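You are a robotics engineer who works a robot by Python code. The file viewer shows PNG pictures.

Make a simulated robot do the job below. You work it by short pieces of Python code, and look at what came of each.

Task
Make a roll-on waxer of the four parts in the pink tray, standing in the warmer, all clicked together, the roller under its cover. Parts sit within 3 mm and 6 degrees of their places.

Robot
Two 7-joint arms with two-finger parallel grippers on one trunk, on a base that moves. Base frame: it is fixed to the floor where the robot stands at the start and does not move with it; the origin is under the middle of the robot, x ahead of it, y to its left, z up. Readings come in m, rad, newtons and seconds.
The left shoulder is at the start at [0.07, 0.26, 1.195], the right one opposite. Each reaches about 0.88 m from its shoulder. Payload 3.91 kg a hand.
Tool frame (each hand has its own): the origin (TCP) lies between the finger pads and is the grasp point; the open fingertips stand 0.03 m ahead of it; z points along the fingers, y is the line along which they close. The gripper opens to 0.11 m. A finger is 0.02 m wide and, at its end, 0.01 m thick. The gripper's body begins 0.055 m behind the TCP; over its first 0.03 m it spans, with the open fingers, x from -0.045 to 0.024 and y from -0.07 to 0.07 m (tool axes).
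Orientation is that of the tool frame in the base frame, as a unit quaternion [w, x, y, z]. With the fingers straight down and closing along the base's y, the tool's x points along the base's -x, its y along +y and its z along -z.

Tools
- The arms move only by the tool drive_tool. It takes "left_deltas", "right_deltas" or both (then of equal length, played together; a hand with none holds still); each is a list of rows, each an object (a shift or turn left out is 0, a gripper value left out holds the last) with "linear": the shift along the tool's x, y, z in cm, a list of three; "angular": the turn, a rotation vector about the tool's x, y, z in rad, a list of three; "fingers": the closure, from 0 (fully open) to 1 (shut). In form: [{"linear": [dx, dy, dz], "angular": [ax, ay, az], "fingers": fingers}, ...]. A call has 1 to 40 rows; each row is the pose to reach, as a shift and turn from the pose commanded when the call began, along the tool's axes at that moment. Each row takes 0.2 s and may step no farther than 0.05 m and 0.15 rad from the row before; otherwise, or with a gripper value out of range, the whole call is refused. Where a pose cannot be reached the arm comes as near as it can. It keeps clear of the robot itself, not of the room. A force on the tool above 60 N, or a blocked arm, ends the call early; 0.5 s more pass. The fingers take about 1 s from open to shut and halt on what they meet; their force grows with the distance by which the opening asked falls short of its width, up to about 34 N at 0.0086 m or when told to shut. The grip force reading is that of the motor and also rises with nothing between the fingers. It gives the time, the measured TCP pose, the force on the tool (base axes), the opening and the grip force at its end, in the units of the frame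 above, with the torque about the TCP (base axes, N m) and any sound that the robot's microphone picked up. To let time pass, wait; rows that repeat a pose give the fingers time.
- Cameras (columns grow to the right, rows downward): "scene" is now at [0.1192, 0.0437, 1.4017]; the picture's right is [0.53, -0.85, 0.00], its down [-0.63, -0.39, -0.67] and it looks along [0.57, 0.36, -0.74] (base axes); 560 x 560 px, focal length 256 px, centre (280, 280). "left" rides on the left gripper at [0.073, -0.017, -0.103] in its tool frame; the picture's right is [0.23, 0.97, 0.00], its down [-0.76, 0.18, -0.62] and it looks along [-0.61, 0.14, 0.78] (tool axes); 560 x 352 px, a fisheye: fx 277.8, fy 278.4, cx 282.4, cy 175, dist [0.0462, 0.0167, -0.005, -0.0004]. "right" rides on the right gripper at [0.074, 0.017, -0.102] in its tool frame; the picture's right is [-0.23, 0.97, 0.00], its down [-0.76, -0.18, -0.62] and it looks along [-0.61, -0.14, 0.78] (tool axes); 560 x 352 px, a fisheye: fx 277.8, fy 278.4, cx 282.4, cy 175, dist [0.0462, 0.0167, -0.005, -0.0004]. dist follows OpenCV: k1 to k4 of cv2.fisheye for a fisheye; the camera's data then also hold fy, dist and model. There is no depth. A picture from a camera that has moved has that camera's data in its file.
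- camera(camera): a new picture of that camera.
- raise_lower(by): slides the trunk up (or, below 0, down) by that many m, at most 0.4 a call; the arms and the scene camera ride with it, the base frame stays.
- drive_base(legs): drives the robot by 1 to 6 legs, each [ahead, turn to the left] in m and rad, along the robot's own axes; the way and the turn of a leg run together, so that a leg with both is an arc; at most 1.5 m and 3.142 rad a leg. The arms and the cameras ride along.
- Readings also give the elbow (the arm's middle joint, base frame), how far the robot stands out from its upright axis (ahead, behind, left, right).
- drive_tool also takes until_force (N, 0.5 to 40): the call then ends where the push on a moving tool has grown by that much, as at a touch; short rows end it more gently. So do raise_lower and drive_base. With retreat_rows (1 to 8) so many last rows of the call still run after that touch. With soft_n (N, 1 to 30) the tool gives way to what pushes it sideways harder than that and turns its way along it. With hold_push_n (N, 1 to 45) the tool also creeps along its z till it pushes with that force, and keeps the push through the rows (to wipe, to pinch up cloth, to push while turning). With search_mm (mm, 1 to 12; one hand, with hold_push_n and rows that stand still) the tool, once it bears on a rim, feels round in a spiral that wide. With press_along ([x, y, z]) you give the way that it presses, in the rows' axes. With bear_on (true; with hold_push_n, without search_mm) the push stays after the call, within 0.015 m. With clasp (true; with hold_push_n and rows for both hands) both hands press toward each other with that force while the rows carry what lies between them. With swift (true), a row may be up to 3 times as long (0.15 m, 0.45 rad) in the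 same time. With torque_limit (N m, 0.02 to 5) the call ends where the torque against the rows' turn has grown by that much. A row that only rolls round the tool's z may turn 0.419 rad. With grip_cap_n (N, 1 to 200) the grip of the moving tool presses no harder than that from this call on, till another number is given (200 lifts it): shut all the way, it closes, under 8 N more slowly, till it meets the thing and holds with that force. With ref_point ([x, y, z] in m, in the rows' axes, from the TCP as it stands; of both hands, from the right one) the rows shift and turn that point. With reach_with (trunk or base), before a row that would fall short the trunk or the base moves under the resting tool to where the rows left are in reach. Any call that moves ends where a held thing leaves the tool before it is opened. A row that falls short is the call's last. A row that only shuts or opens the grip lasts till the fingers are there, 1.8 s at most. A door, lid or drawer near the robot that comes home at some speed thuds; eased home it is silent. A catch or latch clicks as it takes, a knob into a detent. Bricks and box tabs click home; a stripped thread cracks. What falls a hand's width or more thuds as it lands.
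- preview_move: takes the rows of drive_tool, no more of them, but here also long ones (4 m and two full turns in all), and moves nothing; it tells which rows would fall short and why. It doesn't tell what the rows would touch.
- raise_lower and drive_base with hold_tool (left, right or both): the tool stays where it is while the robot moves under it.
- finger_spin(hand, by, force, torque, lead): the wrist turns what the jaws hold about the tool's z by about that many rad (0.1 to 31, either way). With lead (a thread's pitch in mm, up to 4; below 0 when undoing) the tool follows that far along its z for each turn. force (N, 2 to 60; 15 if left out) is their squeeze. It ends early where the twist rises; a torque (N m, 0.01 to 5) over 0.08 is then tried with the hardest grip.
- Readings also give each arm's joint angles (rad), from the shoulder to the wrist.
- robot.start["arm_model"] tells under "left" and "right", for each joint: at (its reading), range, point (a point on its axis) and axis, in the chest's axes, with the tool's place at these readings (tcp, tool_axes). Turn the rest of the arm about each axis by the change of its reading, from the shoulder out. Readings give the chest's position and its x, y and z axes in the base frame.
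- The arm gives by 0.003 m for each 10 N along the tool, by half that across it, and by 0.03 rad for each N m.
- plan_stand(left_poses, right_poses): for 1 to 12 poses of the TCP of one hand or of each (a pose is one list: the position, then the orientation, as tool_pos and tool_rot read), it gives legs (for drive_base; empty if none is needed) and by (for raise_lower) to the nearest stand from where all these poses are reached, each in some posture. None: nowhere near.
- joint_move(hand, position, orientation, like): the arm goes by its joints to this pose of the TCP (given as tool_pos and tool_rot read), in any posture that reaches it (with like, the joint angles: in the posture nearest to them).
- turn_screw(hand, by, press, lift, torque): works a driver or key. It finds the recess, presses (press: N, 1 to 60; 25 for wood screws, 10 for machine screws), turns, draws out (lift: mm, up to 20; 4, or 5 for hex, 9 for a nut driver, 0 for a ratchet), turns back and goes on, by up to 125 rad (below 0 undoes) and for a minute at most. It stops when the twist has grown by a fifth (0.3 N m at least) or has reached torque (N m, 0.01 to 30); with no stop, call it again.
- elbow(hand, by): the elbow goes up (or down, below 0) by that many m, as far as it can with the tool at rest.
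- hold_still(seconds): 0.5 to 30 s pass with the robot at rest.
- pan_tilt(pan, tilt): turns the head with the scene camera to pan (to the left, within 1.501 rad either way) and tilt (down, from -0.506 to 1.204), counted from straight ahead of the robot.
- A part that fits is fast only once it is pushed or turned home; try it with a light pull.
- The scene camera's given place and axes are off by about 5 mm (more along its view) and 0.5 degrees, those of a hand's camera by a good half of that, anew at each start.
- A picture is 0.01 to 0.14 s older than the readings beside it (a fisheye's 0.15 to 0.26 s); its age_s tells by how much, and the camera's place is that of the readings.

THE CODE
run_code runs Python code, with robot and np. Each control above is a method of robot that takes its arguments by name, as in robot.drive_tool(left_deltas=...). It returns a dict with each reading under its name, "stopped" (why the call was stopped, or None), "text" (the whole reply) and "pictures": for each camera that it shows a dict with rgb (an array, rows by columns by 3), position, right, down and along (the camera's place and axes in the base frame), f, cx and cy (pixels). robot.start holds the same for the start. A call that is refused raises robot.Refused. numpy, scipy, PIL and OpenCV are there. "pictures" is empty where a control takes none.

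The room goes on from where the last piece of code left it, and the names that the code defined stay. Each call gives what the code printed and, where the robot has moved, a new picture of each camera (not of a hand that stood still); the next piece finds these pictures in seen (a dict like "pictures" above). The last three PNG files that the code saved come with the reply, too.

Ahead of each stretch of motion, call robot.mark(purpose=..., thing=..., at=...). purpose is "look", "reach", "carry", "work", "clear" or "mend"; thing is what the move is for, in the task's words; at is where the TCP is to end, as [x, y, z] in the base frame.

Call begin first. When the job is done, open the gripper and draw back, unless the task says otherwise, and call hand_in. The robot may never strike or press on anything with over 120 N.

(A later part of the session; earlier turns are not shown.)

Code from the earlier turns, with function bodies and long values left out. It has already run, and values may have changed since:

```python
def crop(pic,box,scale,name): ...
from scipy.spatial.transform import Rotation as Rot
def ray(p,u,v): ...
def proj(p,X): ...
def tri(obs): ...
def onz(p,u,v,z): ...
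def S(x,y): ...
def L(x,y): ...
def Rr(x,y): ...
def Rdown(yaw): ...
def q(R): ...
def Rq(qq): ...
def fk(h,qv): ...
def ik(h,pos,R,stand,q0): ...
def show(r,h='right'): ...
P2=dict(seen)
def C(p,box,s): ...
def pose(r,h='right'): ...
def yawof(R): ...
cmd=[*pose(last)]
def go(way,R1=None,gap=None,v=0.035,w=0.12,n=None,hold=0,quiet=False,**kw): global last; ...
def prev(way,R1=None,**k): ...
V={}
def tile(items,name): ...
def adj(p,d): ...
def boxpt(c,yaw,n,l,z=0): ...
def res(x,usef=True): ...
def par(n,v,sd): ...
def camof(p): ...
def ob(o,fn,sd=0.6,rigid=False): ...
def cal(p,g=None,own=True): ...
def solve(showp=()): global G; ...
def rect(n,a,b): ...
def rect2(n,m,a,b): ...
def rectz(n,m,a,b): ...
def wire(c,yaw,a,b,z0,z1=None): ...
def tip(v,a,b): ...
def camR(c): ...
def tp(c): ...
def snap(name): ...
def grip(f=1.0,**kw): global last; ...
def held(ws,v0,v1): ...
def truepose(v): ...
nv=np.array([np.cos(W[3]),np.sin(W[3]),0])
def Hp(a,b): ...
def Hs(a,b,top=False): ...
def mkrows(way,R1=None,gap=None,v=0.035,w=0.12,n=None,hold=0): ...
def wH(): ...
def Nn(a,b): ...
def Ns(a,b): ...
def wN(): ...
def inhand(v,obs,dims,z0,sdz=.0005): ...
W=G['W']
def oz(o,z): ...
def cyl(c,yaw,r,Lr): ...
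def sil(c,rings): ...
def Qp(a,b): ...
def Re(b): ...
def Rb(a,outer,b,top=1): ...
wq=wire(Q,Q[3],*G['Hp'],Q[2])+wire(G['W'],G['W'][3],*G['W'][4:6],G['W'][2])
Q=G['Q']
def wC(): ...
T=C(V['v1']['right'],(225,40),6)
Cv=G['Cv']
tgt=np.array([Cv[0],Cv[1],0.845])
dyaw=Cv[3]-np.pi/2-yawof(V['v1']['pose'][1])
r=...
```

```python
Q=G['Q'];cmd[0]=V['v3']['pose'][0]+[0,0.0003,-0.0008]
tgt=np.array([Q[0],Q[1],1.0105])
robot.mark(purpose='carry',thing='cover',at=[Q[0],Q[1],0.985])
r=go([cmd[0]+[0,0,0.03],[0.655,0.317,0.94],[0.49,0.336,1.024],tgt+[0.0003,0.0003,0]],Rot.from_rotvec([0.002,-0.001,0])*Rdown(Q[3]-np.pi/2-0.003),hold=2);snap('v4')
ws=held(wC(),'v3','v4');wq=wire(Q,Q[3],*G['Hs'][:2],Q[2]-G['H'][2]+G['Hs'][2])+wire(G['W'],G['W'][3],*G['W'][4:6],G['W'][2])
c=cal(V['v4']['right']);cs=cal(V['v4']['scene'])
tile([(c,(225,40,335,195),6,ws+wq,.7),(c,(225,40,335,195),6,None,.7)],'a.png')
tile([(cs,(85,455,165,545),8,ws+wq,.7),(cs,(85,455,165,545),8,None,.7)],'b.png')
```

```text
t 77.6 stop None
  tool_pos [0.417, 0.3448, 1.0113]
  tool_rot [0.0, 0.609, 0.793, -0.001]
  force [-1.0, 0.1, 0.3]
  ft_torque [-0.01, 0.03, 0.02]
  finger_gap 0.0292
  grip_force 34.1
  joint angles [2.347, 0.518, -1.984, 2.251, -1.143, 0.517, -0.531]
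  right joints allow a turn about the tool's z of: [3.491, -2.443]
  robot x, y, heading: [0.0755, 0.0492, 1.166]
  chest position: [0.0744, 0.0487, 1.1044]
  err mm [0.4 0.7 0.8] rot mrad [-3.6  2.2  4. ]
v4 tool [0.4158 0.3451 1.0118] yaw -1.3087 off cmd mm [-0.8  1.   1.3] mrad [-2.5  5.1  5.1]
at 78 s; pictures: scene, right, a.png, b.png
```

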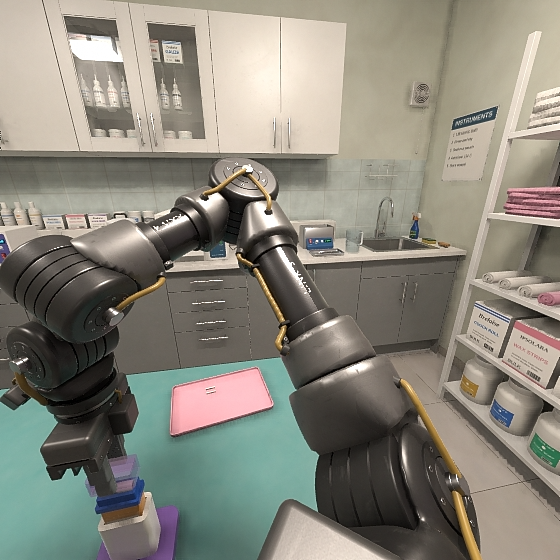

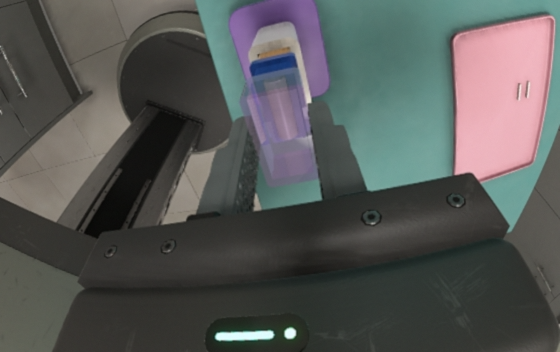

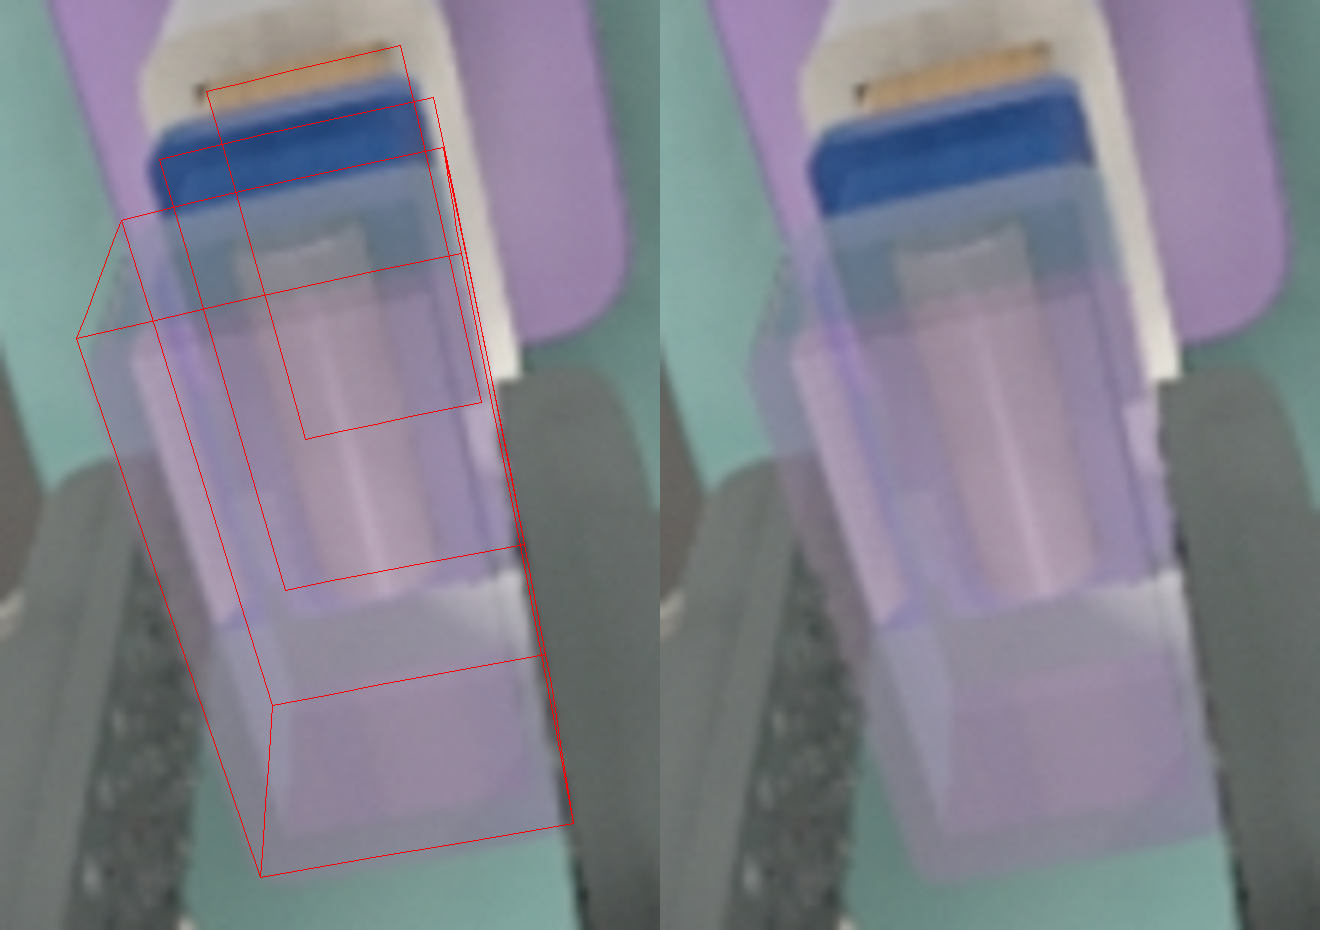

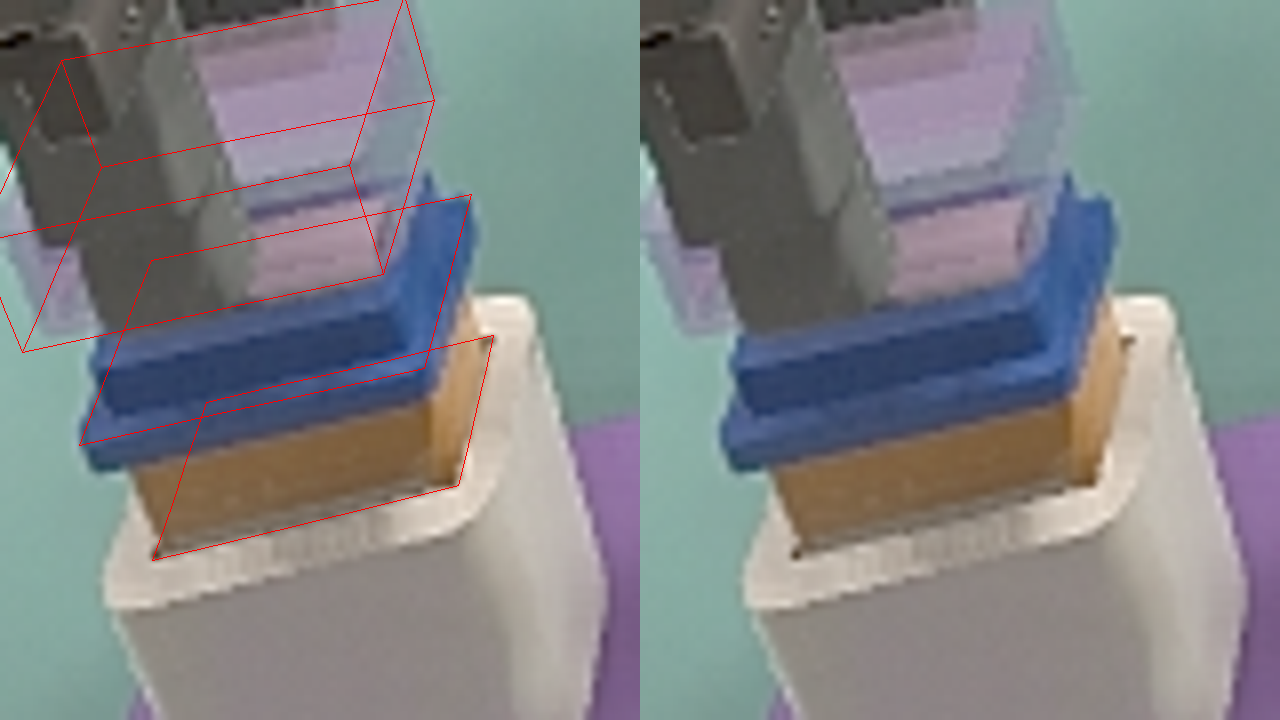

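```python
T=C(V['v4']['right'],(225-110,40),6)
ob(T(853,88),rect('W',-1,1),.4);ob(T(1050,41),rect('W',1,1),.4)
def Qs(a,b): return lambda g: boxpt(g['Q'][:3],g['Q'][3],a*g['Hs'][0]/2,b*g['Hs'][1]/2,g['Hs'][2]-g['H'][2])
ob(T(803,150),Qs(-1,1),.6);ob(T(1080,87),Qs(1,1),.6)
solve(['Q'])
T3=C(V['v3']['right'],(225-110,55),6)
ih=inhand('v3',[(T3(744,262),(-1,1)),(T3(1119,174),(1,1)),(T3(1237,738),(1,-1)),(T3(923,798),(-1,-1))],G['Cv'][4:6],0.0132)
ih2=inhand('v3',[(T3(789,141),(-1,1)),(T3(1106,68),(1,1))],G['Cv'][4:6],0.041)
p4,R4=truepose('v4');Q=G['Q']
for x in (ih,ih2):
    b=p4+R4.apply([x[0],x[1],0.041]);d=Rot.from_euler('z',-W[3]).apply(b-Q[:3]);print(p4,b,'n,l,z',d,'yaw',yawof(R4)+np.pi/2,x[3])
```

```text
rms 0.55 big [(182, [-2.5, -0.0])]
Q [0.4161 0.3441 0.9578 0.2605] +- [0.0003 0.0004 0.0016 0.0045]
in hand [-0.0003  0.0002  0.0135 -0.0051] [-1.5 -0.1  1.1  0.2 -0.2  0.6  0.7 -0.7  0.5]
in hand [-0.0004  0.0007  0.0411 -0.0047] [-0.8  0.2  0.8 -0.2  0.3]
[0.4169 0.3447 1.0119] [0.4171 0.3444 0.9709] n,l,z [0.0011 0.     0.013 ] yaw 0.2624936417784236 -0.00511790822226183
[0.4169 0.3447 1.0119] [0.4176 0.3444 0.9709] n,l,z [ 0.0015 -0.0001  0.013 ] yaw 0.2624936417784236 -0.0047367971883904274
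at 78 s; pictures: none, as the robot has not moved
```

```python
robot.mark(purpose='carry',thing='cover',at=[Q[0],Q[1],0.986])
p1=cmd[0]-0.0012*nv
r=go([p1+[0,0,-0.008],p1+[0,0,-0.029]],n=9,until_force=6);snap('v5')
tile([(V['v5']['right'],(225,40,335,195),5,None,.7),(V['v5']['scene'],(85,455,165,545),8,None,.7)],'a.png')
```

```text
t 80.1 stop stopped in row 9 (right hand): the force on the tool changed by as much as was asked; the commanded pose now lies on the row's line, as far along as the tool got
  tool_pos [0.4155, 0.3444, 0.9853]
  tool_rot [0.0, 0.609, 0.793, -0.001]
  force [-0.3, 0.7, 0.1]
  ft_torque [-0.01, -0.04, -0.06]
  finger_gap 0.0292
  grip_force 34.6
  joint angles [2.288, 0.513, -1.993, 2.279, -1.131, 0.44, -0.504]
  right joints allow a turn about the tool's z of: [3.491, -2.443]
  robot x, y, heading: [0.0755, 0.0492, 1.166]
  chest position: [0.0741, 0.0487, 1.1043]
  heard: snap
  stopped in row 9 (right hand): the force on the tool changed by as much as was asked; the commanded pose now lies on the row's line, as far along as the tool got
  err mm [0.1 0.6 3.8] rot mrad [-3.6  2.2  4. ]
v5 tool [0.415  0.345  0.9849] yaw -1.3088 off cmd mm [-0.5  0.6 -0.4] mrad [-1.2  3.2  5. ]
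at 80 s; pictures: scene, right, a.png
```

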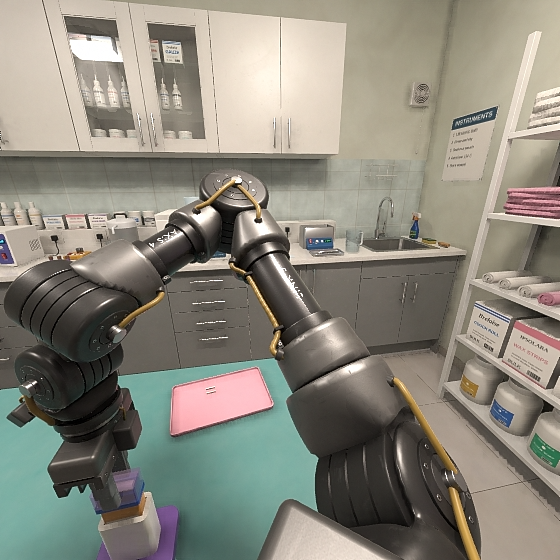

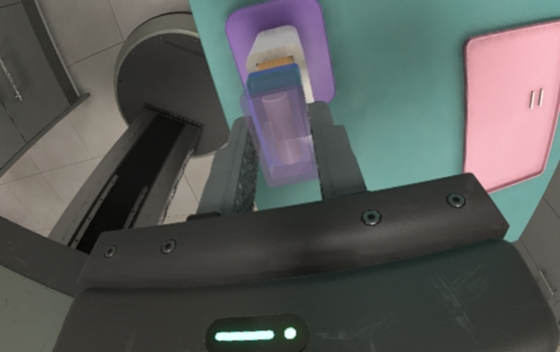

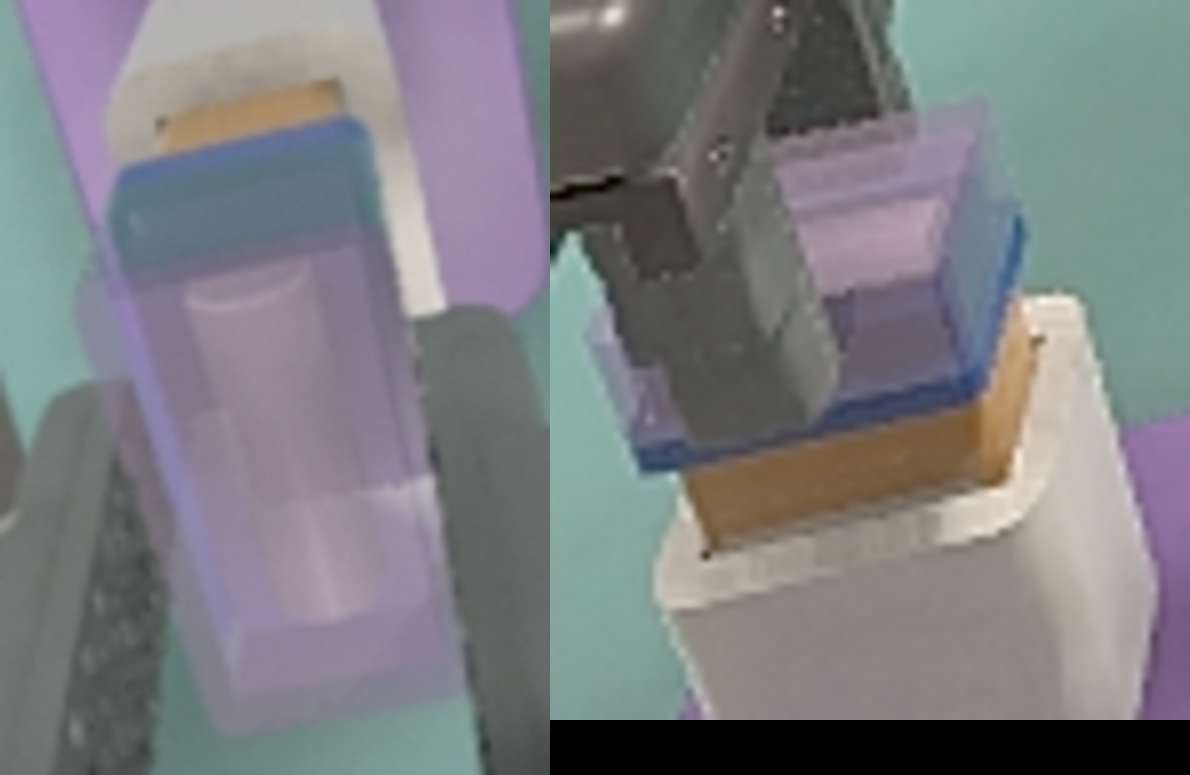

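```python
robot.mark(purpose='work',thing='cover',at=[Q[0],Q[1],0.9885])
r=go([cmd[0]+[0,0,0.0035]],n=2,hold=3);snap('v6')
tile([(V['v5']['scene'],(85,455,165,545),8,None,.7),(V['v6']['scene'],(85,455,165,545),8,None,.7)],'a.png')
tile([(V['v5']['right'],(225,40,335,195),5,None,.7),(V['v6']['right'],(225,40,335,195),5,None,.7)],'b.png')
```

```text
t 81.2 stop None
  tool_pos [0.415, 0.3442, 0.9895]
  tool_rot [0.0, 0.609, 0.793, -0.001]
  force [-0.1, -1.5, -1.8]
  ft_torque [-0.05, 0.0, -0.05]
  finger_gap 0.0292
  grip_force 33.7
  joint angles [2.293, 0.513, -1.991, 2.276, -1.134, 0.449, -0.506]
  right joints allow a turn about the tool's z of: [3.491, -2.443]
  robot x, y, heading: [0.0755, 0.0492, 1.166]
  chest position: [0.0742, 0.0488, 1.1044]
  err mm [-0.5 -0.2  0.7] rot mrad [-3.6  2.2  4. ]
v6 tool [0.4156 0.3449 0.9885] yaw -1.311 off cmd mm [ 0.1  0.5 -0.3] mrad [-2.7  3.9  2.8]
at 81 s; pictures: scene, a.png, b.png
```

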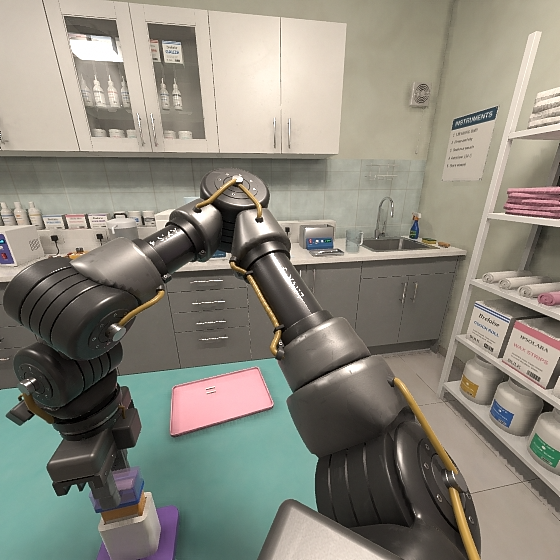

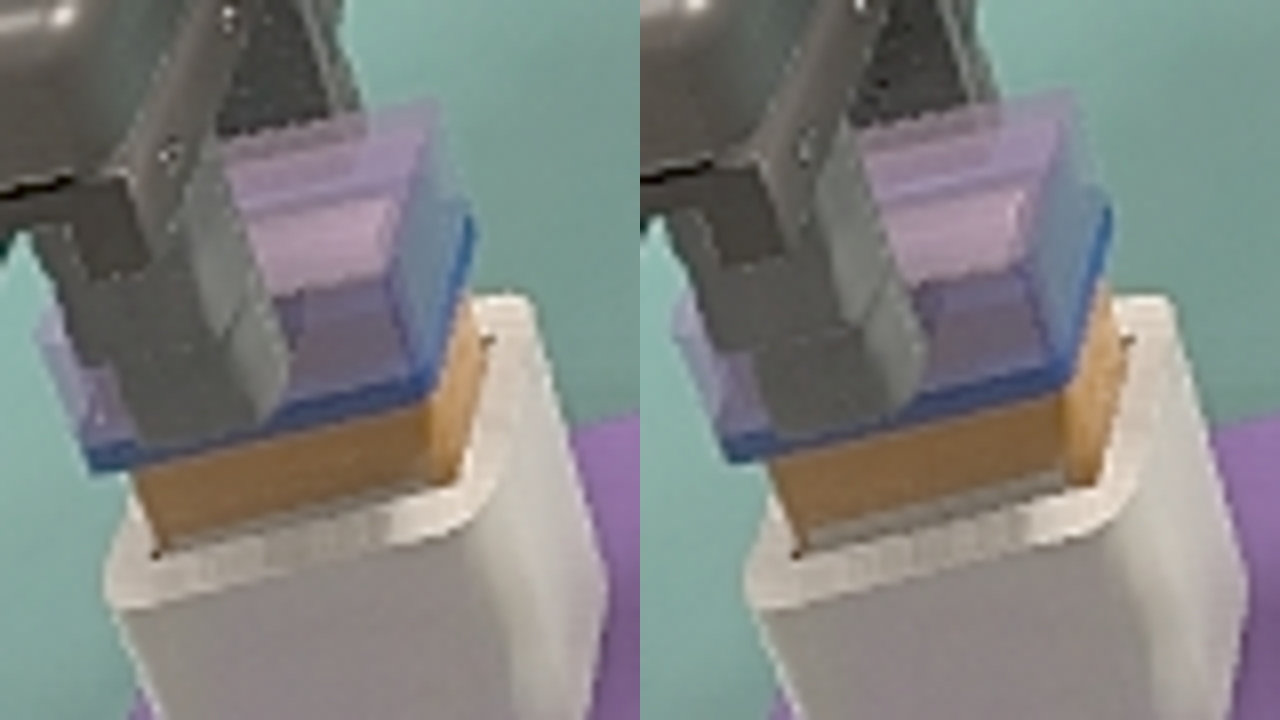

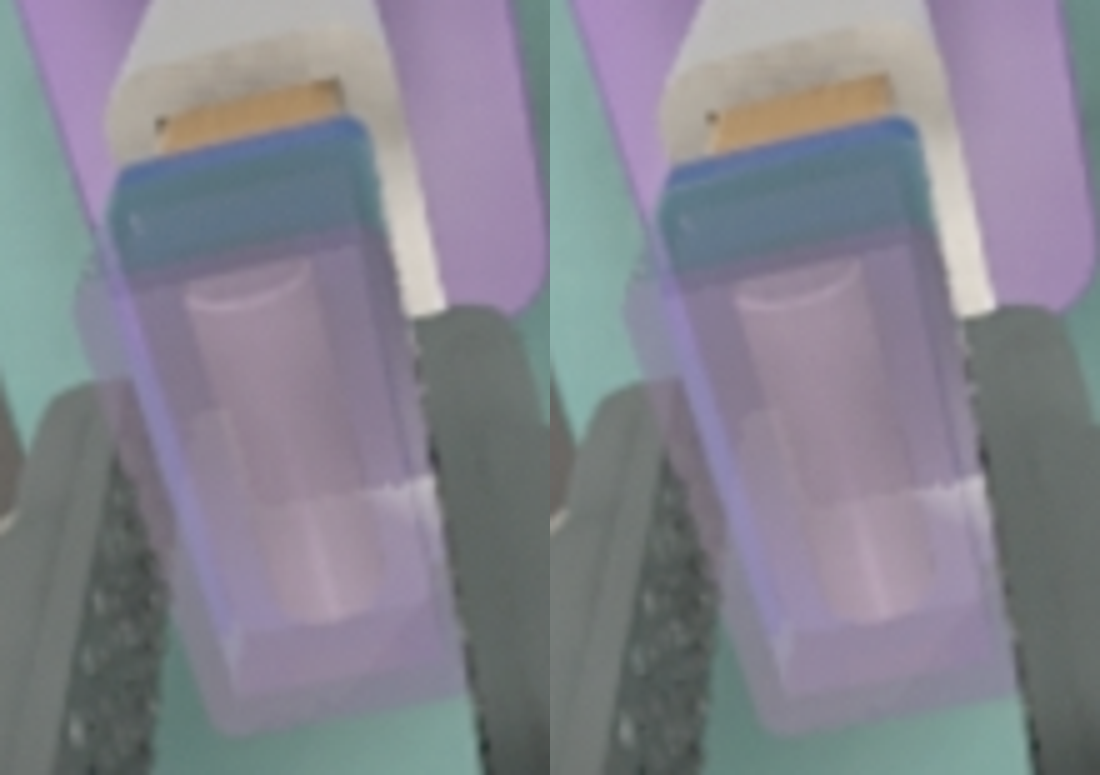

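```python
robot.mark(purpose='carry',thing='roll-on waxer',at=[Q[0],Q[1],0.985])
r=go([cmd[0]+[0,0,-0.0045]],n=3,hold=1)
robot.mark(purpose='clear',thing='roll-on waxer',at=[Q[0],Q[1],1.10])
r=grip(1-0.05/0.11)
r=go([cmd[0]+[0,0,0.115]],gap=0.11,v=0.03,hold=1);snap('end')
tile([(V['end']['scene'],(80,455,185,560),7,None,.8),(V['end']['right'],(230,0,330,110),7,None,.8)],'a.png')
tile([(P2['scene'],(80,360,290,560),3),(V['end']['scene'],(80,360,290,560),3)],'b.png')
```

```text
t 82.1 stop None
  tool_pos [0.4153, 0.3448, 0.9861]
  tool_rot [0.0, 0.609, 0.793, 0.0]
  force [1.3, -1.4, 3.2]
  ft_torque [-0.05, 0.0, 0.03]
  finger_gap 0.0292
  grip_force 33.6
  joint angles [2.286, 0.513, -1.993, 2.278, -1.134, 0.438, -0.506]
  right joints allow a turn about the tool's z of: [3.491, -2.443]
  robot x, y, heading: [0.0755, 0.0492, 1.166]
  chest position: [0.074, 0.0485, 1.1045]
  err mm [-0.2  0.4  1.8] rot mrad [-2.  1.  4.]
t 83.0 stop None
  tool_pos [0.414, 0.3447, 0.984]
  tool_rot [0.0, 0.609, 0.793, 0.0]
  force [0.5, -0.1, 0.6]
  ft_torque [0.02, 0.01, -0.03]
  finger_gap 0.0504
  grip_force 0.1
  joint angles [2.283, 0.511, -1.993, 2.279, -1.133, 0.435, -0.503]
  right joints allow a turn about the tool's z of: [3.491, -2.443]
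  robot x, y, heading: [0.0755, 0.0492, 1.166]
  chest position: [0.074, 0.0486, 1.1044]
t 84.5 stop None
  tool_pos [0.4161, 0.3443, 1.0992]
  tool_rot [0.0, 0.609, 0.793, 0.0]
  force [0.1, 0.4, -0.6]
  ft_torque [0.01, 0.02, 0.0]
  finger_gap 0.1095
  grip_force 0.1
  joint angles [2.515, 0.51, -1.932, 2.115, -1.25, 0.757, -0.654]
  right joints allow a turn about the tool's z of: [3.665, -2.269]
  robot x, y, heading: [0.0755, 0.0492, 1.166]
  chest position: [0.0743, 0.0489, 1.1045]
  err mm [ 0.6 -0.1 -0.1] rot mrad [-2.  1.  4.]
end tool [0.4154 0.345  1.1002] yaw -1.3105 off cmd mm [-0.1  0.6  0.9] mrad [1.8 2.9 3.2]
at 85 s; pictures: scene, right, a.png, b.png
```

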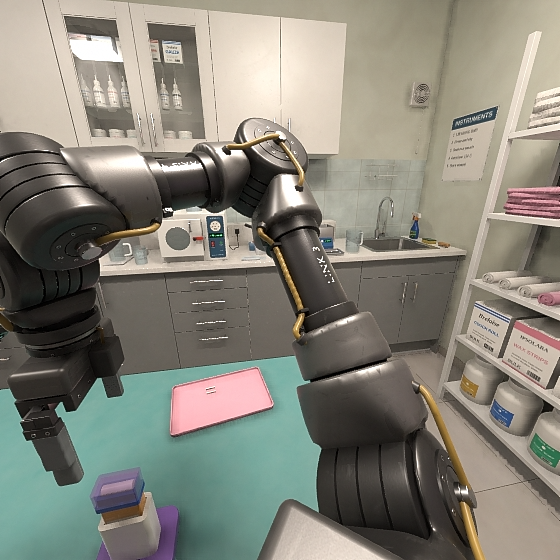

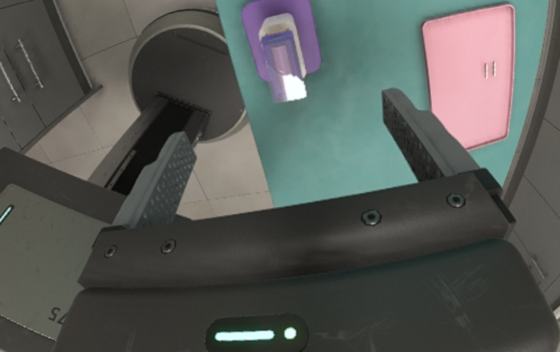

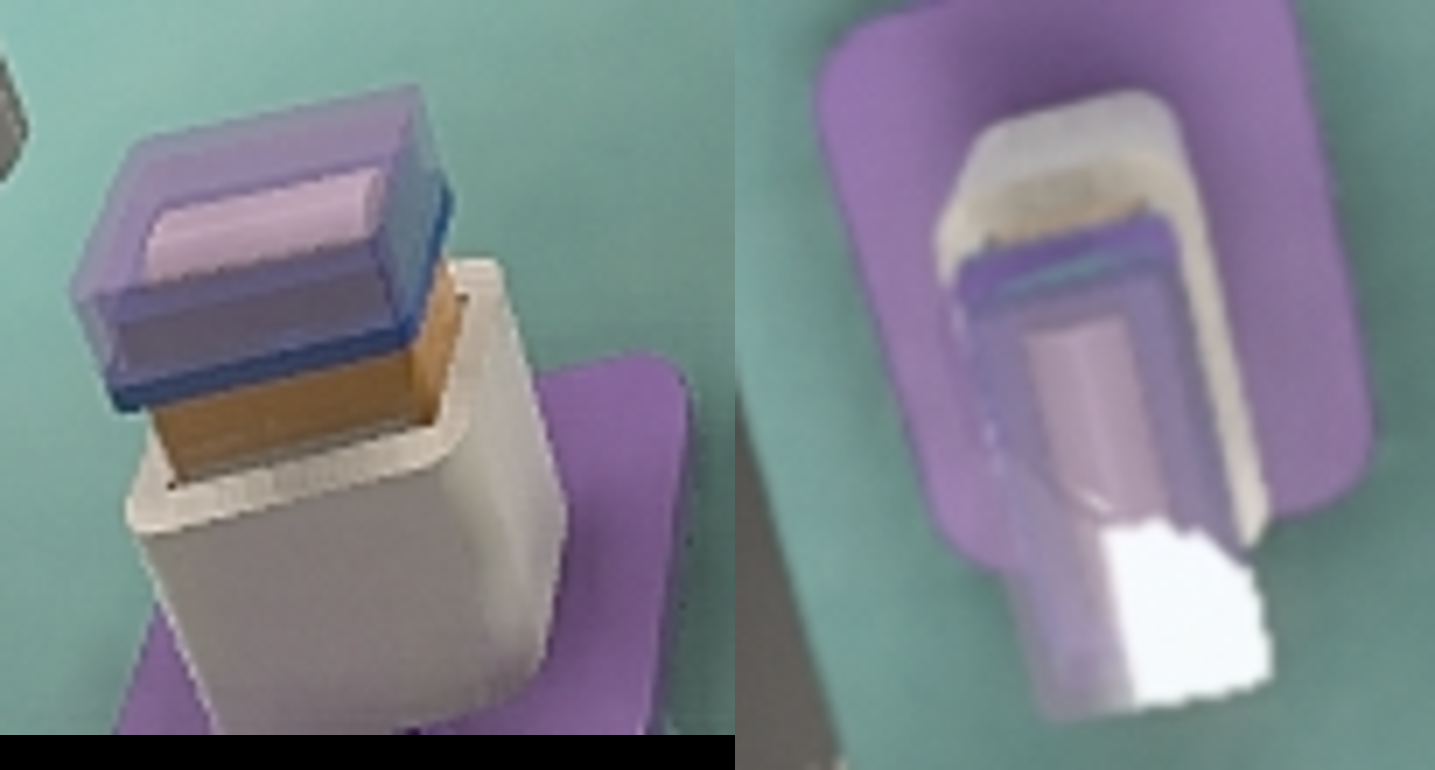

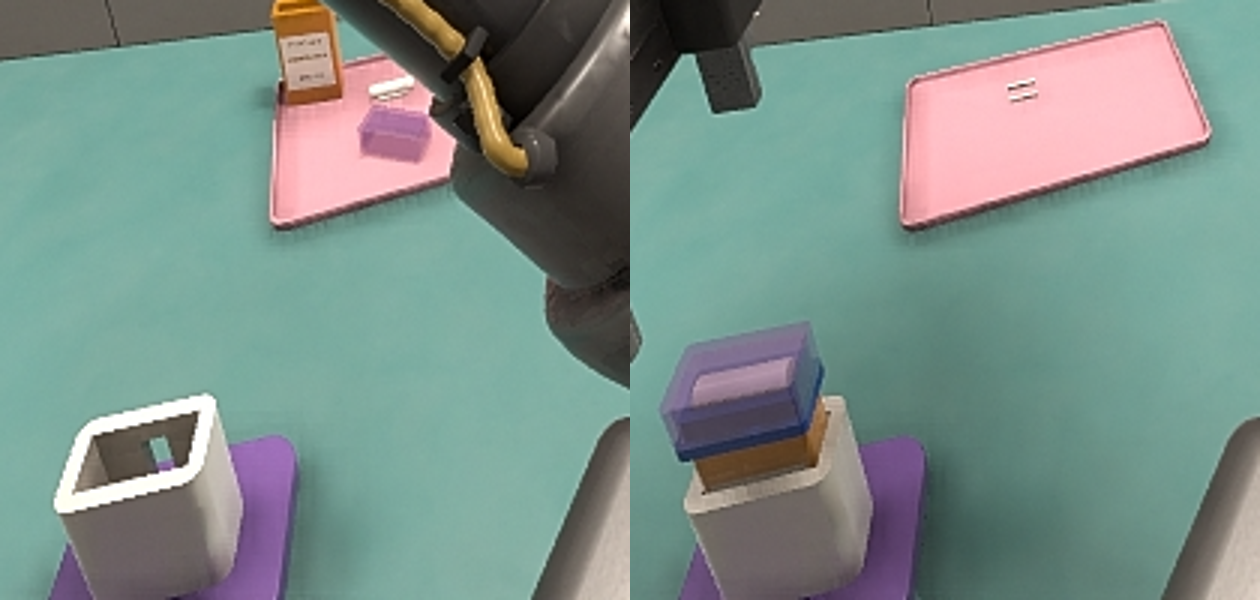

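Request:
hand_in()

```text
Handed in.
```

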